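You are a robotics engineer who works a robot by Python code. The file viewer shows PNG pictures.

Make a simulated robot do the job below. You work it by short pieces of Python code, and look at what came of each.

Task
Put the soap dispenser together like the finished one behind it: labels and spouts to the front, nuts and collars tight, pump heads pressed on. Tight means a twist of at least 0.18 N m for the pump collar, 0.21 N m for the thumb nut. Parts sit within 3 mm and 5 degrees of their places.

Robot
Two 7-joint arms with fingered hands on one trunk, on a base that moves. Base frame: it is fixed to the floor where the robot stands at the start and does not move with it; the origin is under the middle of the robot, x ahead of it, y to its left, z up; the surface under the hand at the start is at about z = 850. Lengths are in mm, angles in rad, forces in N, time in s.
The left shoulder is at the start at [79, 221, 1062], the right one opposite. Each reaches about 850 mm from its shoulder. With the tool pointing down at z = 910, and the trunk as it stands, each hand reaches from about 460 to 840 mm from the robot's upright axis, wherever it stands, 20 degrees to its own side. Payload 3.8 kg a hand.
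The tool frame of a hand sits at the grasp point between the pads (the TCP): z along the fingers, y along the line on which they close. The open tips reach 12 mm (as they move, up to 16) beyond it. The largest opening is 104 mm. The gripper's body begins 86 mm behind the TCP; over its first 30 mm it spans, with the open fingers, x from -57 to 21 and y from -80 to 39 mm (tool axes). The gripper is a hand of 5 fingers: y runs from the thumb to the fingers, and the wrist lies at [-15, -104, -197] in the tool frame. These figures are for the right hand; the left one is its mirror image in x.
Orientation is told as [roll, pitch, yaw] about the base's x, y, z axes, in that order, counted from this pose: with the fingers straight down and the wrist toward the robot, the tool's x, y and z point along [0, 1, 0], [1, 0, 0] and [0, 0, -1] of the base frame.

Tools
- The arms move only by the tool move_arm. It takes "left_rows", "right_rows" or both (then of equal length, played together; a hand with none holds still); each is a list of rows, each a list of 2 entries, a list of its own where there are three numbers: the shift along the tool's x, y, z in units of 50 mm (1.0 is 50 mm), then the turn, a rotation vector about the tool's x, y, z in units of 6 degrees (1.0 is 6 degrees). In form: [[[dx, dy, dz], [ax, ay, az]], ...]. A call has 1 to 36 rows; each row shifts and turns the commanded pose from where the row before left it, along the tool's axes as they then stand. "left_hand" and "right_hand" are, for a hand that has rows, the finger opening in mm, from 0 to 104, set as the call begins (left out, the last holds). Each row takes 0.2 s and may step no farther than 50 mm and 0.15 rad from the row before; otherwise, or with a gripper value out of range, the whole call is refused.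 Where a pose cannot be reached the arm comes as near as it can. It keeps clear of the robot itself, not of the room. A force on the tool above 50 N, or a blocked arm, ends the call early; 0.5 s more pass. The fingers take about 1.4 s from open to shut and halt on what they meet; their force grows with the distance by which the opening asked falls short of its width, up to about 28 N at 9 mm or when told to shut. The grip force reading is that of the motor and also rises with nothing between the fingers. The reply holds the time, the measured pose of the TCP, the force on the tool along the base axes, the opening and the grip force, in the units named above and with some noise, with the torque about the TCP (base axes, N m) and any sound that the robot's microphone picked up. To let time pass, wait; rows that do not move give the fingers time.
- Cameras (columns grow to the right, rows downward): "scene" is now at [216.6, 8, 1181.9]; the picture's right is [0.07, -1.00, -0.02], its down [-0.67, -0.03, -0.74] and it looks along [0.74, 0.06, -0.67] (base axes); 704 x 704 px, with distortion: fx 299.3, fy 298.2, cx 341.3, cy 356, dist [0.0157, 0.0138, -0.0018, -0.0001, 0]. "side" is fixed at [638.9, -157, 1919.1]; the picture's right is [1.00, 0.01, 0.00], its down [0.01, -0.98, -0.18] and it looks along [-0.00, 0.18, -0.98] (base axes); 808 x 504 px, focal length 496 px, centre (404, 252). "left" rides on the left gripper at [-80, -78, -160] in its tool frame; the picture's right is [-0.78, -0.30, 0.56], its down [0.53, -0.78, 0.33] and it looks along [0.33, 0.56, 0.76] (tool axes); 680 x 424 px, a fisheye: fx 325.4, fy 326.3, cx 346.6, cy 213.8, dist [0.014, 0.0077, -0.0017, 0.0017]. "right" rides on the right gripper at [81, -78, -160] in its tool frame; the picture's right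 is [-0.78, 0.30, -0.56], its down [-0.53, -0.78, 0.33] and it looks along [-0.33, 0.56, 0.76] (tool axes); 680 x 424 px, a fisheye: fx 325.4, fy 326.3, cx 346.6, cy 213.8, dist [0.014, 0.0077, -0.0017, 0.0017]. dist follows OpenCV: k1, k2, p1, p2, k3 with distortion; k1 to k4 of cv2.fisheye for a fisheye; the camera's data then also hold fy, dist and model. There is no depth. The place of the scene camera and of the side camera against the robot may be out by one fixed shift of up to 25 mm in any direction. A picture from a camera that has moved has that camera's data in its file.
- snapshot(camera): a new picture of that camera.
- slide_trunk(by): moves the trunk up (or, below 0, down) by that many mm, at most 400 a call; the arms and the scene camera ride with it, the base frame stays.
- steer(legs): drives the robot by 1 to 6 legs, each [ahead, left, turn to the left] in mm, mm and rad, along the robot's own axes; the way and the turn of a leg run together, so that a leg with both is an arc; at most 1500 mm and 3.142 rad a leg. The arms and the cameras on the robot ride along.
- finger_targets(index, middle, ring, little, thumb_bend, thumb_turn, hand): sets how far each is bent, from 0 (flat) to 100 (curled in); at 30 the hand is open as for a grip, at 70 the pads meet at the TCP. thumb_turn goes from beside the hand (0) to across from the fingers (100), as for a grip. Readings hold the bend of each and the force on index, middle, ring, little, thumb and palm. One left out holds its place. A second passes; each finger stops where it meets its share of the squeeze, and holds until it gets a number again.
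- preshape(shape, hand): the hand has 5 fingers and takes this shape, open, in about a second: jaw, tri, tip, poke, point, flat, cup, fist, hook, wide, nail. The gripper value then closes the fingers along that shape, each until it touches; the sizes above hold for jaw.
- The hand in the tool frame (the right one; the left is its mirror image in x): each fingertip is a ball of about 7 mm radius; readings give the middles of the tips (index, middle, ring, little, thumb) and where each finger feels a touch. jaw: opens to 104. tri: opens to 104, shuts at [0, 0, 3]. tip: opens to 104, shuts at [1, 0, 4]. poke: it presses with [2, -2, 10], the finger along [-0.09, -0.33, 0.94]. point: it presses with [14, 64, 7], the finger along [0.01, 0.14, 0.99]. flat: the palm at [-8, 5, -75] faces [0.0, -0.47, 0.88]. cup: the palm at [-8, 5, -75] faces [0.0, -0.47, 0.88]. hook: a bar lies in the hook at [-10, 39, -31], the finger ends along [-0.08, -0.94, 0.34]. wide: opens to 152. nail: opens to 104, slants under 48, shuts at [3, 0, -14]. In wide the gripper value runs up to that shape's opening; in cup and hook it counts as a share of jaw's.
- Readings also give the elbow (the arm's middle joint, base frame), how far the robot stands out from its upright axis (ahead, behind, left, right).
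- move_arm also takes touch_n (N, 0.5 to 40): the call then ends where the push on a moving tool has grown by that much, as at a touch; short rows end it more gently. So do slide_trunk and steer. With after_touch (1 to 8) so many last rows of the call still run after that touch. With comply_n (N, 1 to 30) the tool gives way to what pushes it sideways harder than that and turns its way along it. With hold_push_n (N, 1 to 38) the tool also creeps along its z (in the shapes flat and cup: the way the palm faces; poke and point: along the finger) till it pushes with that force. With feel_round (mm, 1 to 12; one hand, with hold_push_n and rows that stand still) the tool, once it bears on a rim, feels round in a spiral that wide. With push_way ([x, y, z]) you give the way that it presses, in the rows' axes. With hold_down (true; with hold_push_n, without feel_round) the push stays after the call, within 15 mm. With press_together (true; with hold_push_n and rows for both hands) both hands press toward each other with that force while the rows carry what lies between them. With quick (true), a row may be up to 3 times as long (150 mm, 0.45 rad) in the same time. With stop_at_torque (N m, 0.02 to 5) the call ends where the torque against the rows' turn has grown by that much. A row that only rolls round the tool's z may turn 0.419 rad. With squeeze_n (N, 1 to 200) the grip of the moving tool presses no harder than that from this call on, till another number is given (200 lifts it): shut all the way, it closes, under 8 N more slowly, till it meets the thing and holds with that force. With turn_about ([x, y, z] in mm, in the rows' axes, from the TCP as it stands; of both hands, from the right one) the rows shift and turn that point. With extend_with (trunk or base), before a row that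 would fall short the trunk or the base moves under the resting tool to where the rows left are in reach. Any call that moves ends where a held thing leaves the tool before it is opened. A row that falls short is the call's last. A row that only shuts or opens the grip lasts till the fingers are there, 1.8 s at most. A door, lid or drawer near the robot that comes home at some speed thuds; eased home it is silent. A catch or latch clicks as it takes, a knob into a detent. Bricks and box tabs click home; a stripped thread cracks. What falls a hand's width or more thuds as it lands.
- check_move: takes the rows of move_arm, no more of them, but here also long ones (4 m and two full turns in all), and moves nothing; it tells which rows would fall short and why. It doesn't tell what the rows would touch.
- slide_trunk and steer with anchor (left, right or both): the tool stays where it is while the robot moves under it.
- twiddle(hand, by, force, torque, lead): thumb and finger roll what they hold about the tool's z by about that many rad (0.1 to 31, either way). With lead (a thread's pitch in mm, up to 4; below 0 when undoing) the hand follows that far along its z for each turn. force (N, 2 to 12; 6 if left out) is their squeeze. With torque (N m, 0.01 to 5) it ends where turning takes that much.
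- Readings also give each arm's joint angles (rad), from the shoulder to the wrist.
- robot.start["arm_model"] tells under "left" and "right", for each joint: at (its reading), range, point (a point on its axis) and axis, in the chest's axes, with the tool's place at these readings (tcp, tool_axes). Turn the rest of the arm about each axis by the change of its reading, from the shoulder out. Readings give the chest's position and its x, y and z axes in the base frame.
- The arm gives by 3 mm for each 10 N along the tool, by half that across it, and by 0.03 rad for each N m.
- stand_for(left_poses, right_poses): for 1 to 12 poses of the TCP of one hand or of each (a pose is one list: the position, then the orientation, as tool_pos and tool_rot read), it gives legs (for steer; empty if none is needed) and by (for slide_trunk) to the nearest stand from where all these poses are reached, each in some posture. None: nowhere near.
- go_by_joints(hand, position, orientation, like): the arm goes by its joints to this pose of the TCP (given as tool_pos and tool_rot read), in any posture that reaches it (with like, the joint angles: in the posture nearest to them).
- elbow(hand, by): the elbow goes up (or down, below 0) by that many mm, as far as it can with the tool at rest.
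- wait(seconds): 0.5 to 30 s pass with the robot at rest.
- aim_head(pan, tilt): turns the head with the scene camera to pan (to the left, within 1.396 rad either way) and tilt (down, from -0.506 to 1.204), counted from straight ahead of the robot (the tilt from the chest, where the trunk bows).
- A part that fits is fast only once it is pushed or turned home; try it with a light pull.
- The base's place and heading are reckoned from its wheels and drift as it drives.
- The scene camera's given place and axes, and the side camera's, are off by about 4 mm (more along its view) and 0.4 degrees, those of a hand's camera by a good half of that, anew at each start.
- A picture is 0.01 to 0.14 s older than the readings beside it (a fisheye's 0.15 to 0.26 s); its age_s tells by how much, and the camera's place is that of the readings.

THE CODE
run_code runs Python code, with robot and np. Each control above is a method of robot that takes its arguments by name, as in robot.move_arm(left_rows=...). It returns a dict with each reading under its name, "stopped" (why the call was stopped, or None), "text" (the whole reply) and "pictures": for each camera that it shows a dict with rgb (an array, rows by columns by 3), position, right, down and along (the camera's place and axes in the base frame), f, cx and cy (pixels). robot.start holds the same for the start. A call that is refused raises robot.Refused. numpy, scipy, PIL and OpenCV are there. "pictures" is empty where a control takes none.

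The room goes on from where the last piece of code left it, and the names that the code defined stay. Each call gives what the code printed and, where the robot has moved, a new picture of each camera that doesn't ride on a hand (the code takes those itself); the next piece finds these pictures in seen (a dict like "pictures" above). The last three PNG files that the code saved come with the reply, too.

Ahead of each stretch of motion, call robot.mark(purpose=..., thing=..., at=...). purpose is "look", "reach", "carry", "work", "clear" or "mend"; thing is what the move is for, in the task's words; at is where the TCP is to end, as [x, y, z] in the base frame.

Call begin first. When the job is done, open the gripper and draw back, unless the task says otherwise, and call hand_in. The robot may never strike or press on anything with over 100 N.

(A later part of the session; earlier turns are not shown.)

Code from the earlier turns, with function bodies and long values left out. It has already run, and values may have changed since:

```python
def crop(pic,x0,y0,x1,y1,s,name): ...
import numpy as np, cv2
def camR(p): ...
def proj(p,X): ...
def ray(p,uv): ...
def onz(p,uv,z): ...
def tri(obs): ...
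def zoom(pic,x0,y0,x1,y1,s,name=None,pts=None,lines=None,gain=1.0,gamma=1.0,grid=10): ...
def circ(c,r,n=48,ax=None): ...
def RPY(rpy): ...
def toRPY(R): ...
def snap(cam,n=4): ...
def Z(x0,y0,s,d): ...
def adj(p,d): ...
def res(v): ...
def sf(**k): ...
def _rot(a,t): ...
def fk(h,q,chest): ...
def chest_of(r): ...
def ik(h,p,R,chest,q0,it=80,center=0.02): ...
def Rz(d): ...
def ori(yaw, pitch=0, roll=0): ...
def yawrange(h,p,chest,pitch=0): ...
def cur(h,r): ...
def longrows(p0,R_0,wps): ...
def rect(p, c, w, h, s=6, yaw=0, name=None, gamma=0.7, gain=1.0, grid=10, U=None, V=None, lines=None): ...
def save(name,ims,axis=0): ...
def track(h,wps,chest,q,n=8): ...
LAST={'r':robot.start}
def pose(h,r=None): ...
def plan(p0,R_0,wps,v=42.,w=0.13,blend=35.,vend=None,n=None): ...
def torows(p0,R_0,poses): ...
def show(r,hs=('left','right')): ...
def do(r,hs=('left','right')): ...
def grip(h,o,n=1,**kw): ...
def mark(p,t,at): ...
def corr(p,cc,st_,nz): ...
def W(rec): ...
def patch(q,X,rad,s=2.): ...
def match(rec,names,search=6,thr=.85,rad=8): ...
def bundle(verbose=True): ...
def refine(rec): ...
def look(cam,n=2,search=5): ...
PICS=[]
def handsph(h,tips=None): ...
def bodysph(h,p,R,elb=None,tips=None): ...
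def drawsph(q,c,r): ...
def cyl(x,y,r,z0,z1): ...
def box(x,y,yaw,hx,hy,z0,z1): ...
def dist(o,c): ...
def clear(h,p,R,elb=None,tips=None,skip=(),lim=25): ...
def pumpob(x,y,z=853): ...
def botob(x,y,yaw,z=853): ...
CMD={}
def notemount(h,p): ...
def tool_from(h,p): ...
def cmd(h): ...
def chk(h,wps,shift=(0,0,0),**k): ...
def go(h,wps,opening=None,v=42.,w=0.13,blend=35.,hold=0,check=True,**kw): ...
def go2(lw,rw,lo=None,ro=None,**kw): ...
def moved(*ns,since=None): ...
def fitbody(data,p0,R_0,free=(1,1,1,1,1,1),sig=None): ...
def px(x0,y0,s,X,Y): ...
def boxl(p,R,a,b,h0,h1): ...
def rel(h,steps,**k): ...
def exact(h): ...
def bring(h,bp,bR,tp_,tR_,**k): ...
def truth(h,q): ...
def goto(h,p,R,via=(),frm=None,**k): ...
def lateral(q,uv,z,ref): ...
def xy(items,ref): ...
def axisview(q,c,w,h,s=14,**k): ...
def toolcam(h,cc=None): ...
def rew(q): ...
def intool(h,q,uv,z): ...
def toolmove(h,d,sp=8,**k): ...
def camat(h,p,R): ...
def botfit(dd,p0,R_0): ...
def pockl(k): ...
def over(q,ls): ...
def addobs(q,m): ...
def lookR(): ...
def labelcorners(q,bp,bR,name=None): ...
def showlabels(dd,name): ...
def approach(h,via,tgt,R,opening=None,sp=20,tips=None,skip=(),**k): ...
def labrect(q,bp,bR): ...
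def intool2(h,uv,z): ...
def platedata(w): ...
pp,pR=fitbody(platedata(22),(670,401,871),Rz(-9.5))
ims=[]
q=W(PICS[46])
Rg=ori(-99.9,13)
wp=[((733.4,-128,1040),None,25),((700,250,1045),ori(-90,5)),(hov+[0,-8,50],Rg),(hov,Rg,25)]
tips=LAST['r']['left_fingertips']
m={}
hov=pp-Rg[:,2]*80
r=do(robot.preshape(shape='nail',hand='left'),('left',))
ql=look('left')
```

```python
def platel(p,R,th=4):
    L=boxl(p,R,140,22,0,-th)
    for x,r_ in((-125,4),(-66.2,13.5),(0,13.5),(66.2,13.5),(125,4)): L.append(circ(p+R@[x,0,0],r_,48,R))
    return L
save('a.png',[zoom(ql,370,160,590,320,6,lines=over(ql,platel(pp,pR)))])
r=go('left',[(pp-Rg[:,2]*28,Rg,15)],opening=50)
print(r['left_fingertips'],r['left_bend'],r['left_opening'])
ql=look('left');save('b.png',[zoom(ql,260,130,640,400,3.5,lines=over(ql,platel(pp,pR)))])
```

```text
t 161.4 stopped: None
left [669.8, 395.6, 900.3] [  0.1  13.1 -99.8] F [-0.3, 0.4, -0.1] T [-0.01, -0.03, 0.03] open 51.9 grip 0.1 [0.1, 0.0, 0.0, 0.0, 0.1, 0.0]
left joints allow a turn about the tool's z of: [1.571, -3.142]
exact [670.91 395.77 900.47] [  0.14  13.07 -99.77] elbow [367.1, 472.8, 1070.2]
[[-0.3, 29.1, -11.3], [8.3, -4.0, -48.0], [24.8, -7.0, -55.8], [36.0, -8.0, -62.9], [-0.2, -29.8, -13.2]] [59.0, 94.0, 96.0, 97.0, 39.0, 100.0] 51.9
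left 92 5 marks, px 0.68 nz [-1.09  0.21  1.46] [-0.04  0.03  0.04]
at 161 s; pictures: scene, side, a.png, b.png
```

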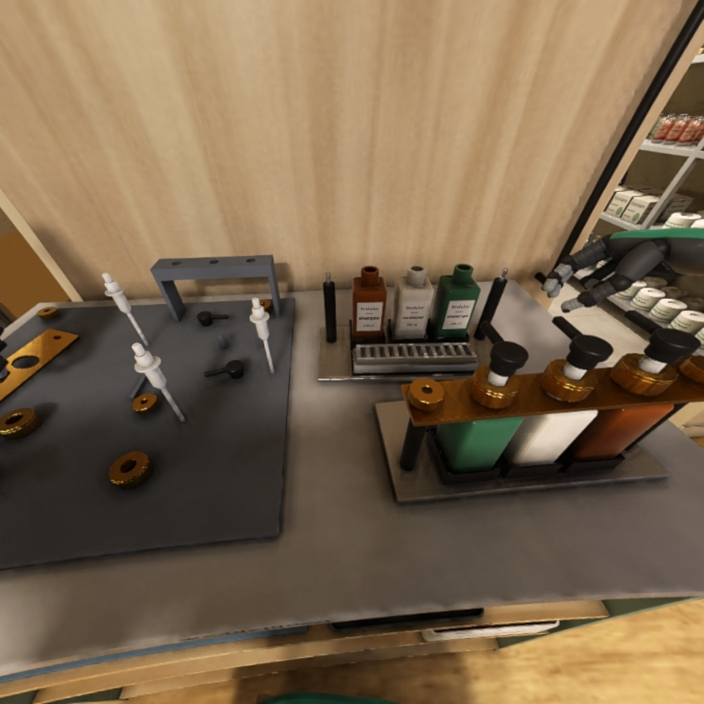

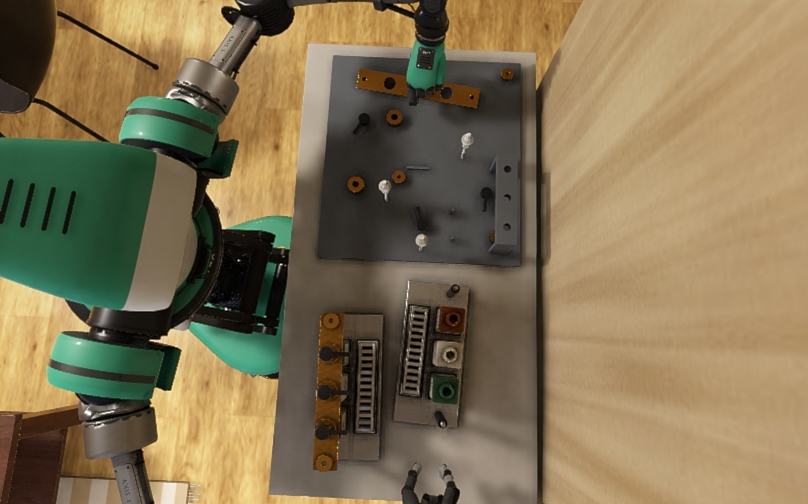

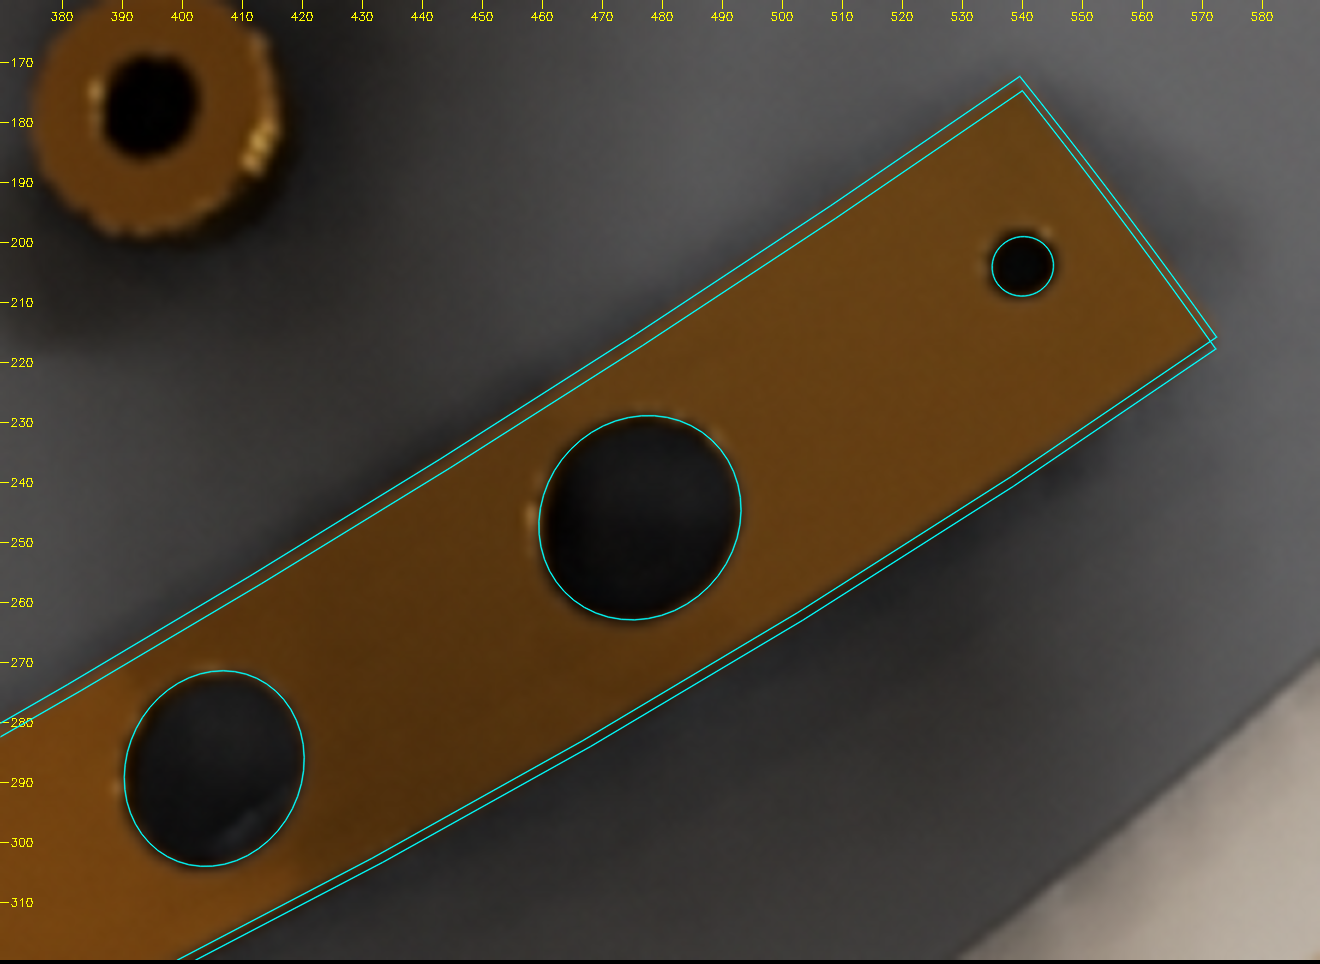

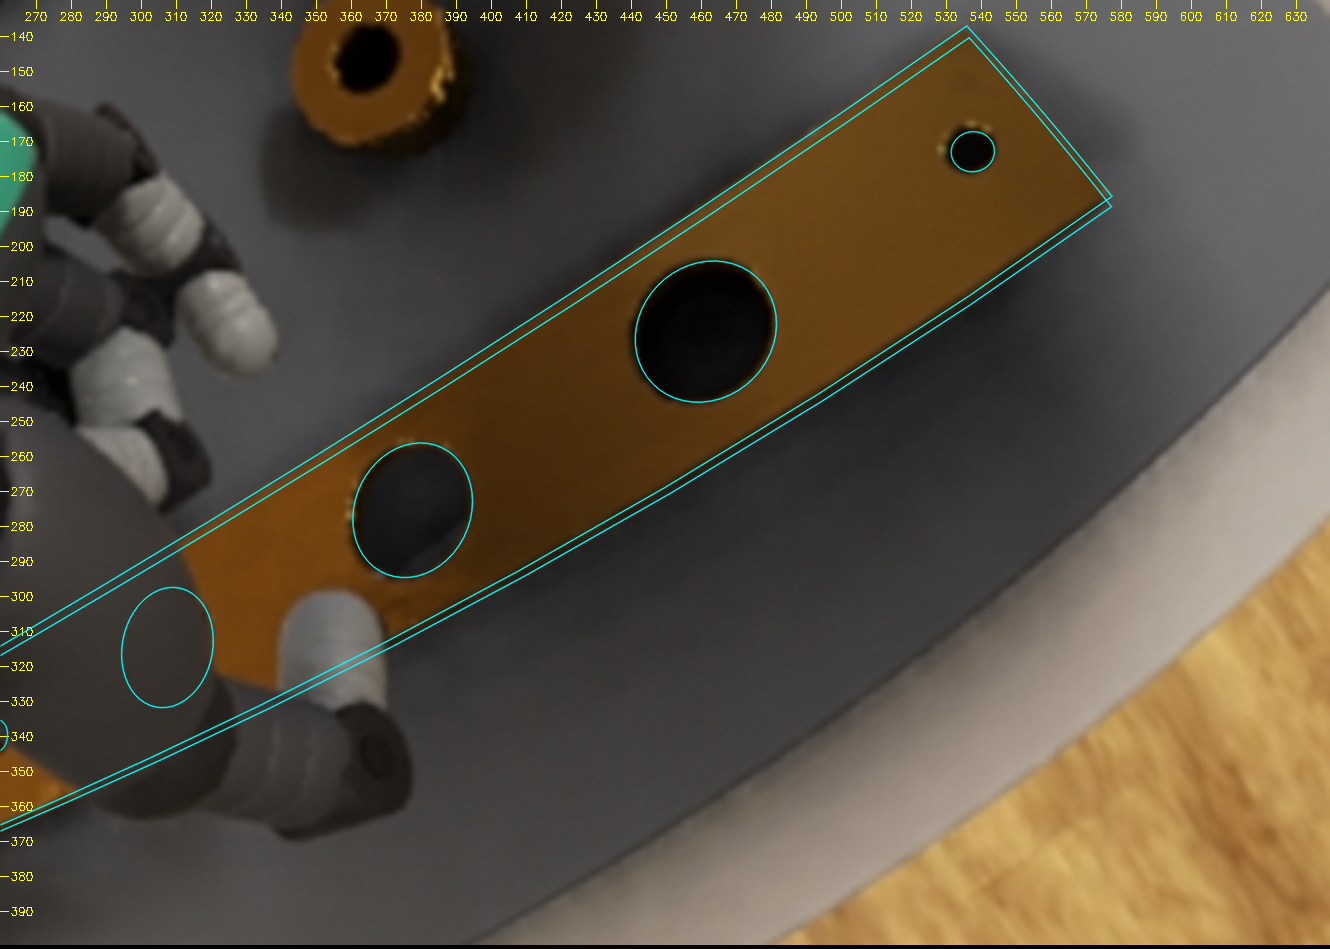

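```python
T=truth('left',ql);e=exact('left');print(T[0],e[0],T[0]-e[0])
print('plate in tool',T[1].T@(pp-T[0]))
dmap=T[0]-e[0]
Rg=ori(-99.9,10)
mid=pp-pR[:,2]*2-dmap   # middle of the plate's thickness, in the arm's readings
# tips' middle lies at about tool (-0.2,-0.3,-11): bring it to 5 mm over the plate's middle plane first
tcp=lambda hgt: mid+pR[:,2]*hgt-Rg@np.array([-0.2,-0.3,-11.])
print(tcp(12),tcp(0))
r=goto('left',tcp(13),Rg,sp=9,opening=56)
print(r['left_fingertips'],r['left_bend'],r['left_opening'])
ql=look('left');T=truth('left',ql);tp=np.array(r['left_fingertips'])
print('tips in plate frame',[(pR.T@(T[0]+T[1]@tp[i]-pp)) for i in(0,4)],[T[0]+T[1]@tp[i] for i in(0,4)])
save('b.png',[zoom(ql,280,180,440,360,6,lines=over(ql,platel(pp,pR)+[circ(T[0]+T[1]@tp[i],7,24,T[1]) for i in(0,4)]))])
```

```text
[670.88 396.07 902.1 ] [670.89 395.77 900.46] [-0.02  0.31  1.63]
plate in tool [-0.84  2.81 31.36]
[670.86 399.   868.  ] [671.45 402.26 856.47]
t 162.9 stopped: None
left [671.6, 398.1, 870.4] [   0.2   10.1 -100. ] F [0.5, -0.6, -0.3] T [0.0, -0.02, -0.02] open 55.4 grip 0.1 [0.0, 0.0, 0.0, 0.0, 0.0, 0.1]
left joints allow a turn about the tool's z of: [1.571, -4.189]
exact [672.29 399.   870.38] [  0.16  10.15 -99.96] elbow [369.3, 468.9, 1061.7]
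[[0.3, 35.0, -8.4], [9.9, -3.8, -46.7], [24.8, -7.0, -55.8], [35.6, -7.8, -61.6], [-1.3, -35.5, -9.1]] [54.0, 93.0, 95.0, 96.0, 38.0, 100.0] 55.4
left 93 3 marks, px 0.48 nz [-1.99 -0.68  1.37] [ 0.04  0.06 -0.07]
tips in plate frame [array([  0.34, -34.94,  12.89]), array([-1.12, 35.28,  6.49])] [array([664.79, 363.83, 873.64]), array([675.26, 432.3 , 886.88])]
at 163 s; pictures: scene, side, b.png
```

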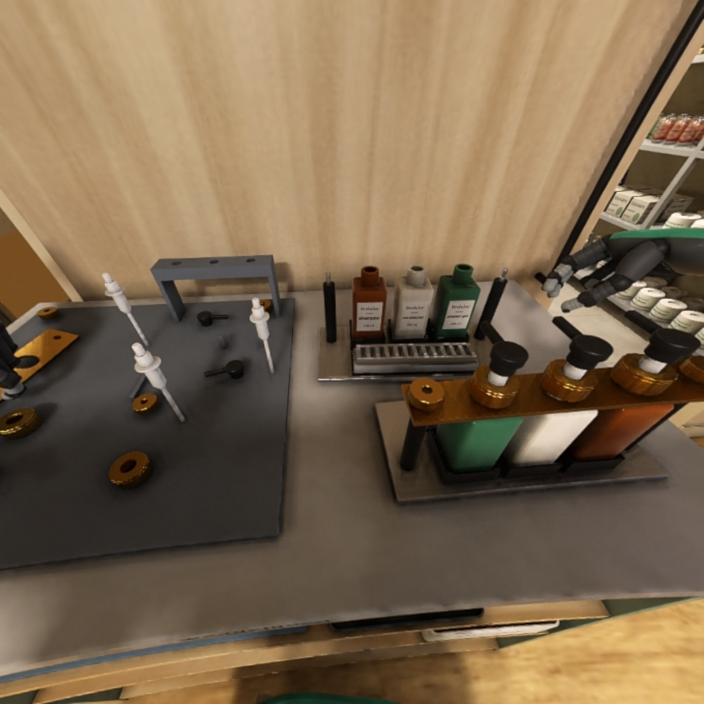

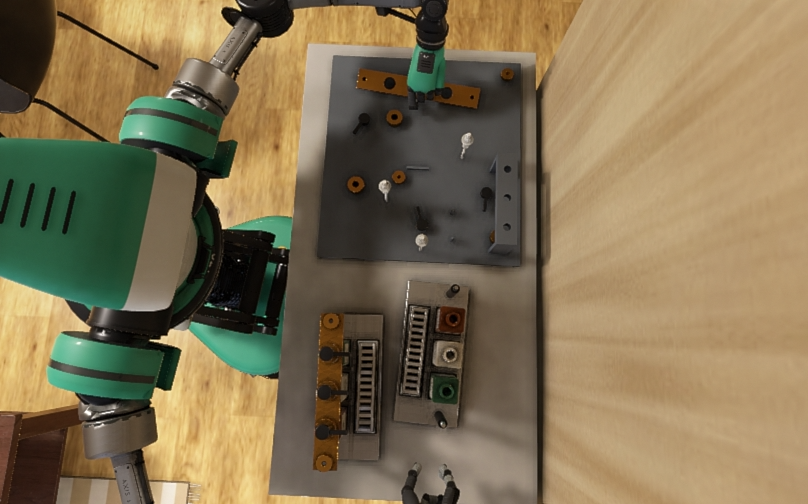

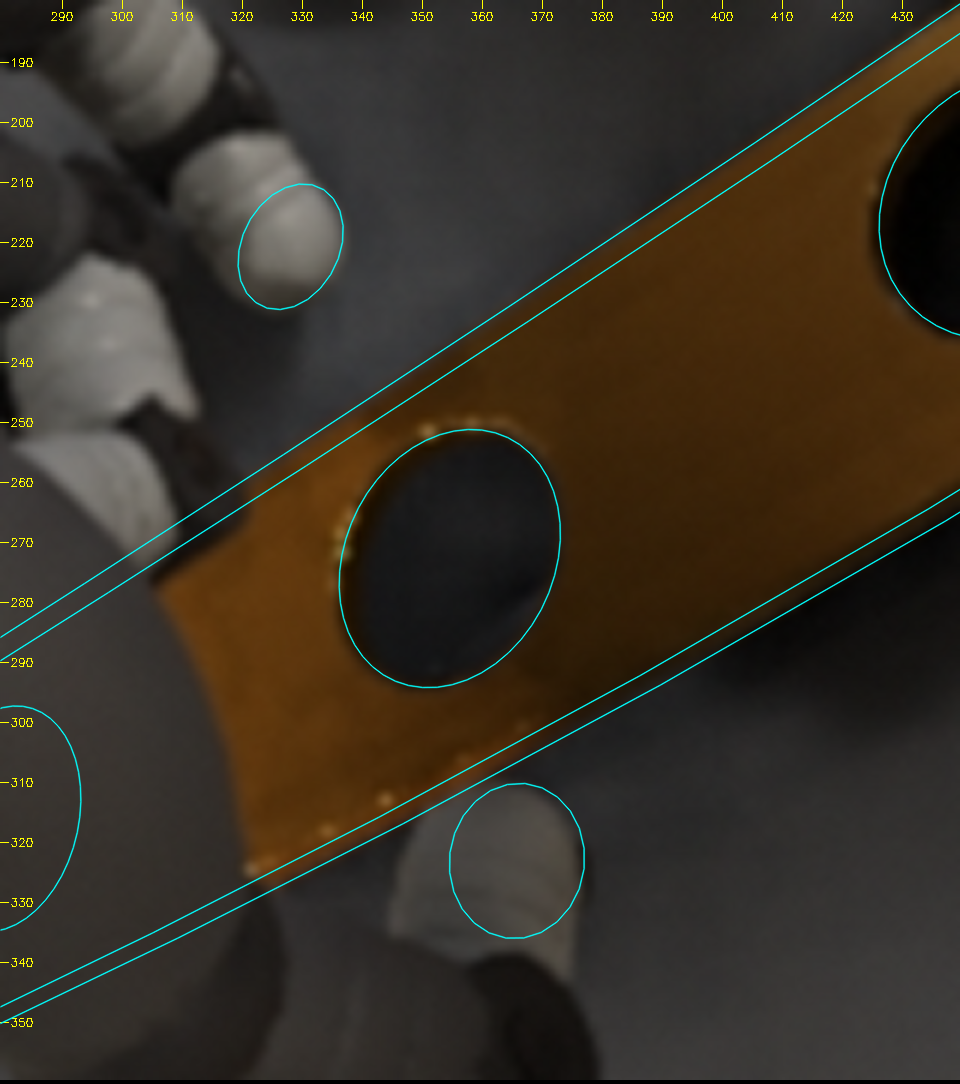

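```python
r=rel('left',[(-pR[:,2]*16,0,2.2)],touch_n=2.5,opening=53)
print(r['left_fingertips'],r['left_bend'],r['left_opening']);print([l for l in r['text'].split('\n') if 'touch' in l or 'feel' in l])
ql=look('left');T=truth('left',ql);tp=np.array(r['left_fingertips'])
print('tips in plate frame',[(pR.T@(T[0]+T[1]@tp[i]-pp)) for i in(0,4)],[T[0]+T[1]@tp[i] for i in(0,4)])
save('b.png',[zoom(ql,280,180,440,360,6,lines=over(ql,platel(pp,pR)+[circ(T[0]+T[1]@tp[i],7,24,T[1]) for i in(0,4)]))])
```

```text
t 164.8 stopped: stopped in row 7 (left hand): the force on the tool changed by as much as was asked; the commanded pose now lies on the row's line, as far along as the tool got
left [671.0, 399.1, 860.8] [   0.2   10.  -100. ] F [-0.2, 0.6, 0.9] T [-0.03, 0.04, -0.01] open 53.0 grip 0.0 [0.9, 0.0, 0.1, 0.0, 0.1, 0.1]
left joints allow a turn about the tool's z of: [1.571, -4.189] | stopped in row 7 (left hand): the force on the tool changed by as much as was asked; the commanded pose now lies on the row's line, as far along as the tool got
exact [671.35 399.57 861.05] [  0.2   10.1  -99.94] elbow [368.8, 465.8, 1059.4]
[[-0.7, 33.5, -10.7], [9.9, -3.8, -46.7], [25.0, -6.1, -54.5], [37.1, -7.0, -62.0], [-1.0, -34.4, -10.7]] [56.0, 93.0, 95.0, 96.0, 38.0, 100.0] 53.0
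['left_touch: [[-4.1, 30.5, -1.7], -, -, -, -]']
left 94 4 marks, px 0.92 nz [0.04 0.65 0.67] [-0.03 -0.02 -0.03]
tips in plate frame [array([  0.13, -34.45,   5.48]), array([-0.13, 33.1 , -1.49])] [array([665.04, 366.34, 866.66]), array([676.26, 432.23, 878.62])]
at 165 s; pictures: scene, side, b.png
```

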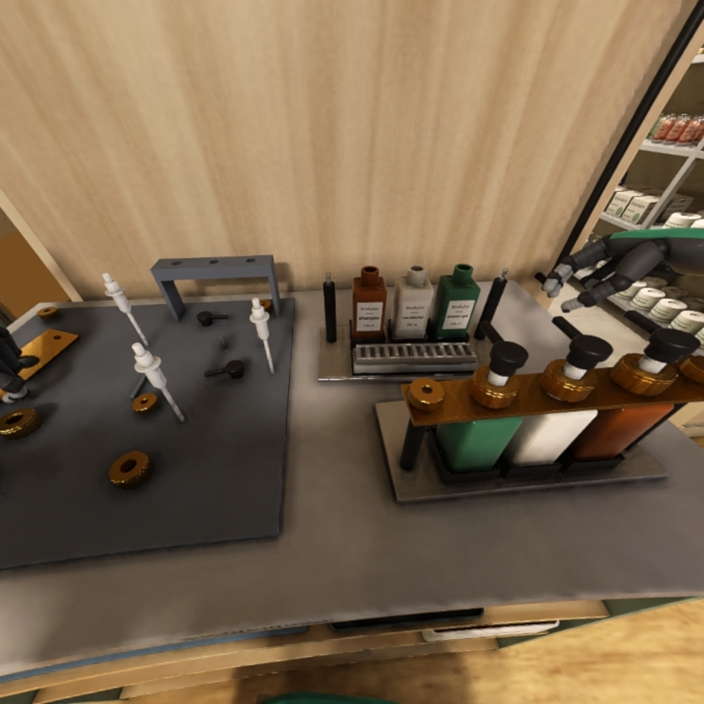

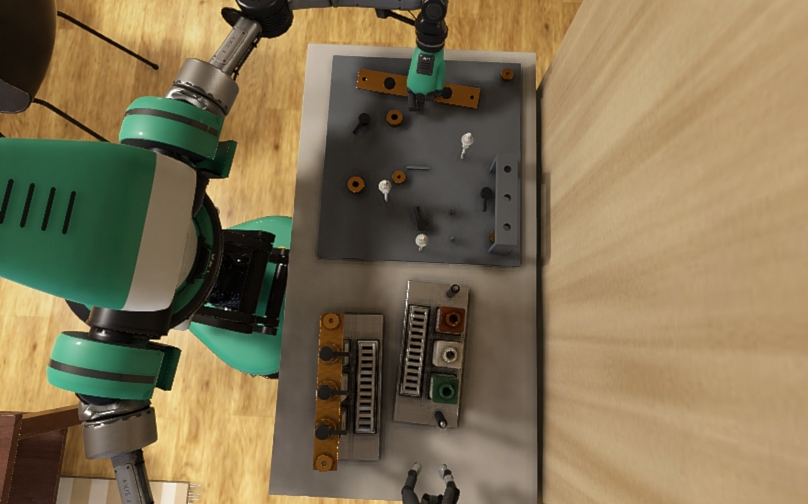

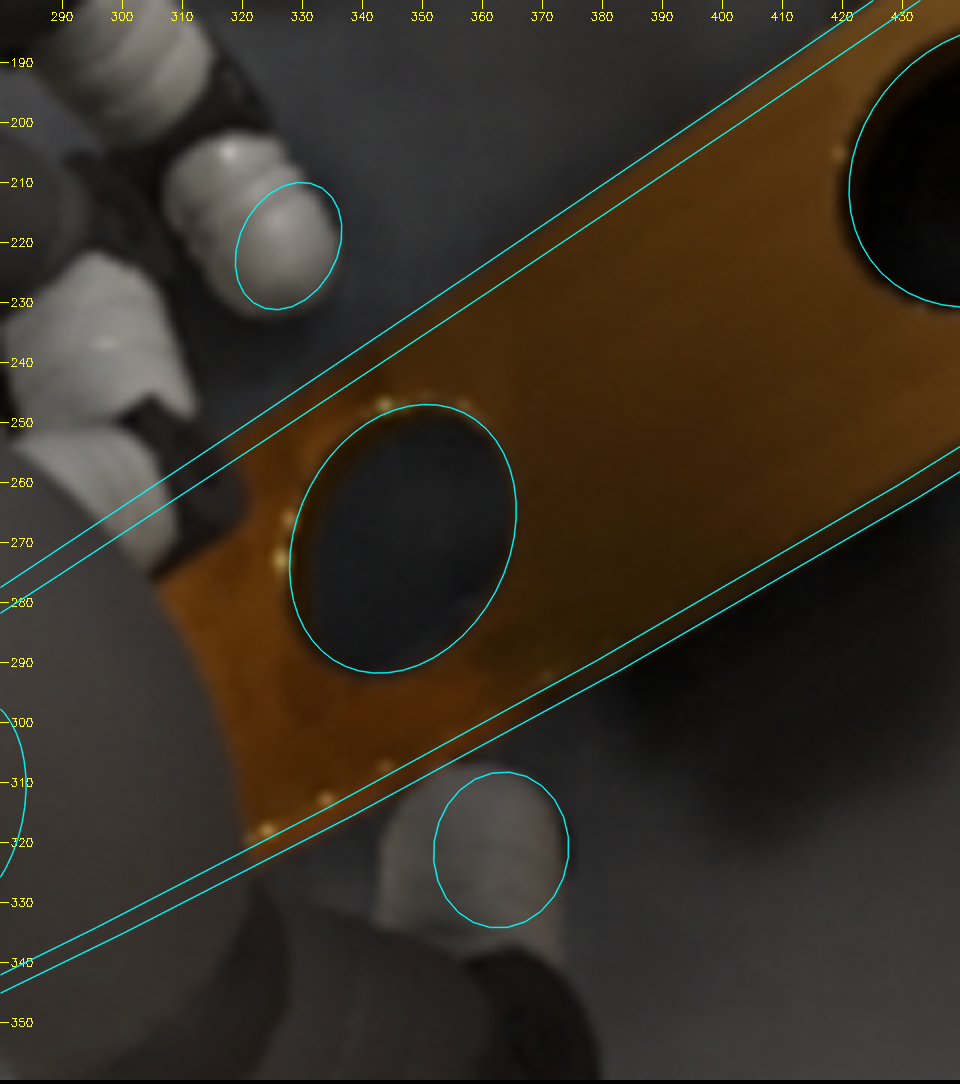

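```python
def feel(r,h):
    print(r[h+'_fingertips'][0],r[h+'_fingertips'][1],r[h+'_fingertips'][4],[l for l in r['text'].split('\n') if l.startswith(h+'_touch')])
z3=[[[0,0,0],[0,0,0]]]
r=do(robot.move_arm(left_rows=z3*4,left_hand=49.8,hold_push_n=2.5,squeeze_n=8),('left',));CMD['left']=None;feel(r,'left')
ql=look('left');T=truth('left',ql);tp=np.array(r['left_fingertips'])
print('tips in plate frame',[(pR.T@(T[0]+T[1]@tp[i]-pp)) for i in(0,4)],[T[0]+T[1]@tp[i] for i in(0,4)])
save('b.png',[zoom(ql,280,180,440,360,6,lines=over(ql,platel(pp,pR)+[circ(T[0]+T[1]@tp[i],7,24,T[1]) for i in(0,4)]))])
```

```text
t 165.9 stopped: None
left [670.1, 400.7, 858.8] [   0.3   10.1 -100. ] F [0.9, 0.2, 1.2] T [-0.02, 0.0, 0.02] open 49.6 grip 0.0 [1.5, 0.1, 0.1, 0.1, 0.1, 0.1]
left joints allow a turn about the tool's z of: [1.571, -4.189]
[-1.0, 31.9, -12.3] [9.9, -3.8, -46.7] [-1.0, -33.2, -13.1] ['left_touch: [[-3.9, 28.6, -4.9], -, -, -, -]']
left 95 4 marks, px 0.89 nz [1.25 0.64 1.49] [-0.06 -0.06  0.01]
tips in plate frame [array([ -0.77, -32.94,   4.87]), array([-0.73, 31.9 , -0.99])] [array([664.43, 368.09, 866.48]), array([675.45, 431.07, 878.76])]
at 166 s; pictures: scene, side, b.png
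```

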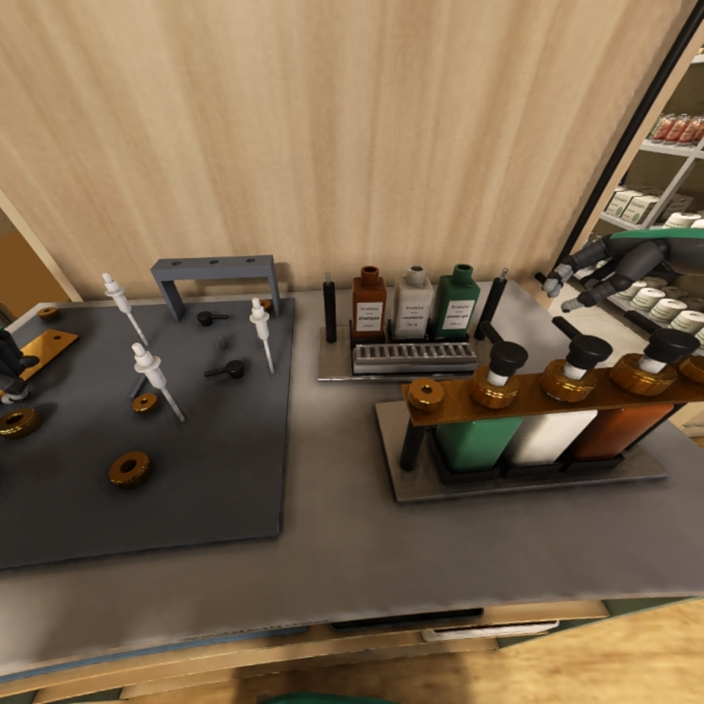

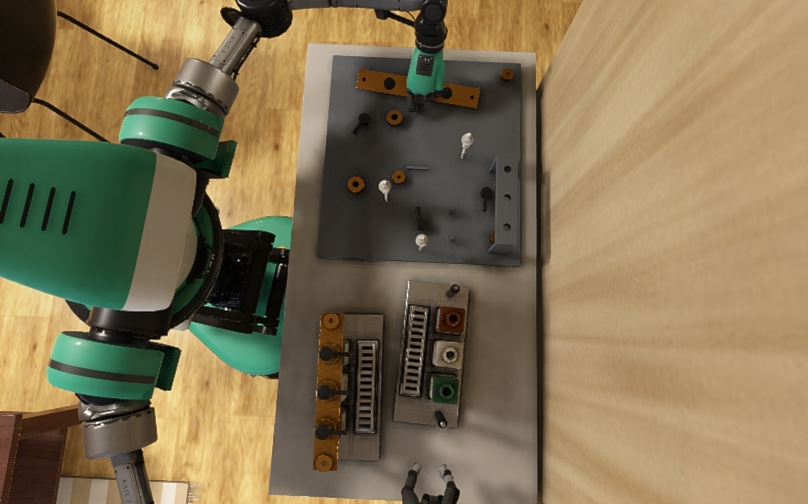

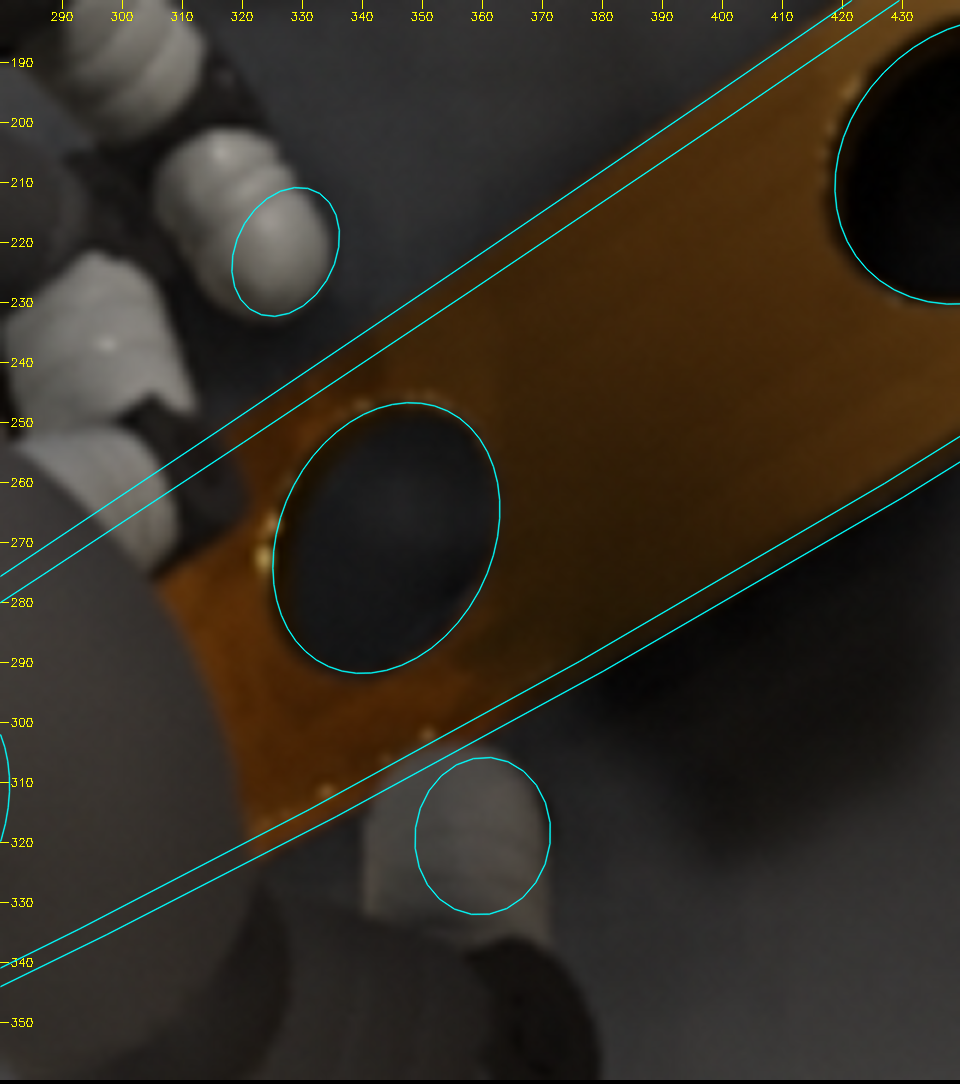

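```python
r=do(robot.move_arm(left_rows=z3*3,left_hand=0,hold_push_n=3.5,squeeze_n=8),('left',));CMD['left']=None;feel(r,'left')
ql=look('left');T=truth('left',ql);tp=np.array(r['left_fingertips'])
print('tips in plate frame',[(pR.T@(T[0]+T[1]@tp[i]-pp)) for i in(0,4)],[T[0]+T[1]@tp[i] for i in(0,4)])
save('b.png',[zoom(ql,280,120,600,360,4,lines=over(ql,platel(pp,pR)+[circ(T[0]+T[1]@tp[i],7,24,T[1]) for i in(0,4)]))])
```

```text
t 167.7 stopped: None
left [670.3, 399.1, 857.5] [   0.2   10.  -100. ] F [0.5, 0.8, 2.5] T [-0.06, 0.03, 0.02] open 38.8 grip 8.1 [7.7, 0.0, 0.0, 0.0, 8.4, 0.0]
left joints allow a turn about the tool's z of: [1.571, -4.189]
[-1.7, 26.2, -13.7] [9.2, -3.0, -56.4] [-1.0, -27.6, -14.8] ['left_touch: [[1.1, 20.8, -8.5], -, -, -, [-1.6, -23.0, -13.9]]']
left 96 3 marks, px 1.45 nz [-0.92  0.24 -0.25] [-0.01  0.02  0.06]
tips in plate frame [array([ -2.32, -29.8 ,   3.14]), array([-1.68, 23.83, -1.29])] [array([663.5 , 371.8 , 865.69]), array([673.21, 423.67, 876.25])]
at 168 s; pictures: scene, side, b.png
```

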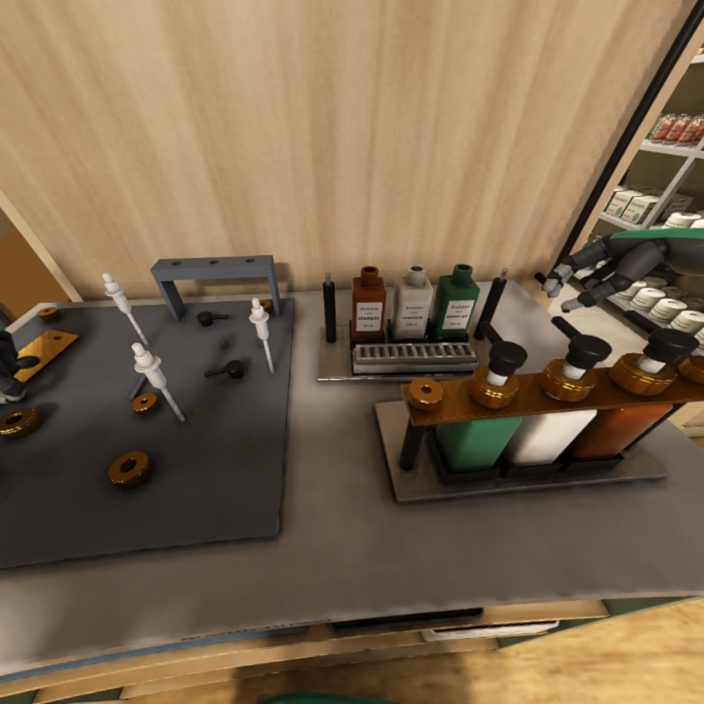

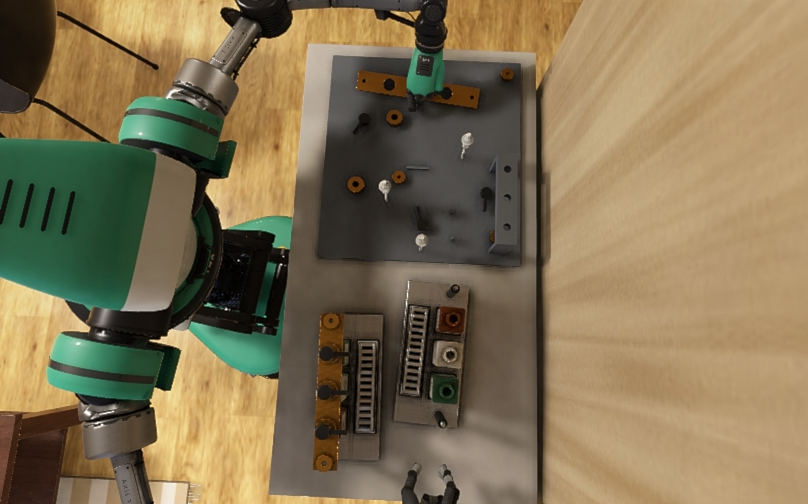

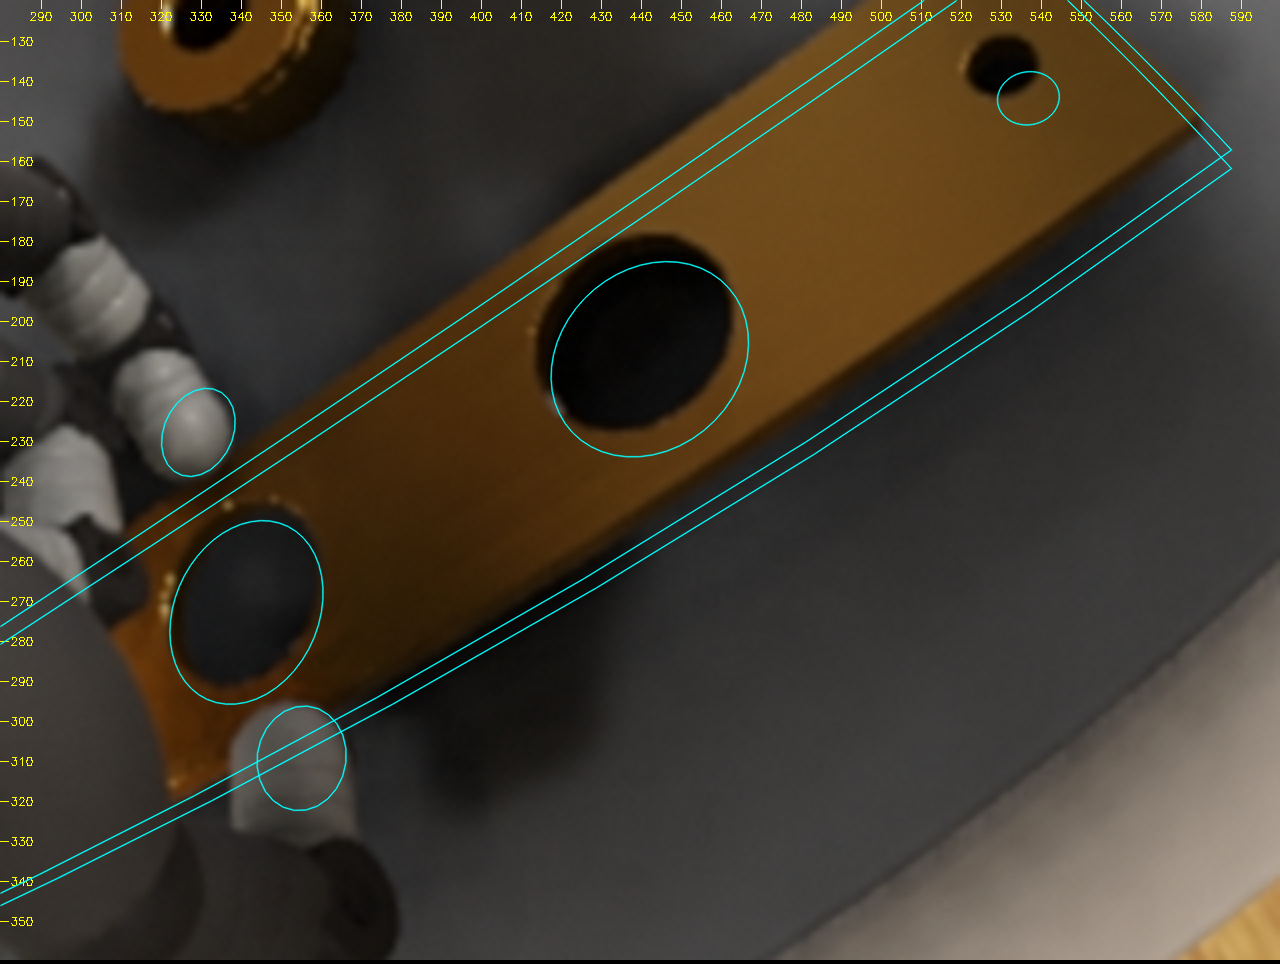

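```python
moved('pl_h1','pl_h2','pl_s1','pl_s2',since=96)
mark('carry','top plate',(729.4,-192,955))
r=rel('left',[((0,0,12),0,4),((0,0,45),0,9)],hold=2);feel(r,'left');print(r['left_mean force'])
ql=look('left');qs=look('scene')
save('b.png',[zoom(ql,280,100,620,360,4)]);save('a.png',[zoom(qs,0,270,200,450,5)])
```

```text
t 170.0 stopped: None
left [670.5, 399.5, 899.7] [  -0.3   10.2 -100. ] F [0.2, 0.1, -4.4] T [-0.05, 0.02, -0.04] open 37.0 grip 8.1 [6.4, 0.1, 0.0, 0.0, 5.8, 0.0]
left joints allow a turn about the tool's z of: [1.571, -3.142]
exact [670.44 400.06 900.  ] [  -0.3    10.2  -100.03] elbow [370.1, 466.2, 1064.3]
[-1.5, 26.6, -12.7] [8.6, -2.0, -57.8] [-1.4, -27.9, -13.8] ['left_touch: [[3.1, 22.5, -6.5], -, -, -, [0.0, -22.5, -11.0]]']
[0.08, -0.27, -4.07]
left 97 3 marks, px 0.33 nz [0.37 0.43 0.62] [-0.03 -0.03  0.12]
scene 98 13 marks, px 0.60 nz [-0.13 -0.24  0.27] [ 0.01  0.03 -0.01]
at 170 s; pictures: scene, side, b.png, a.png
```

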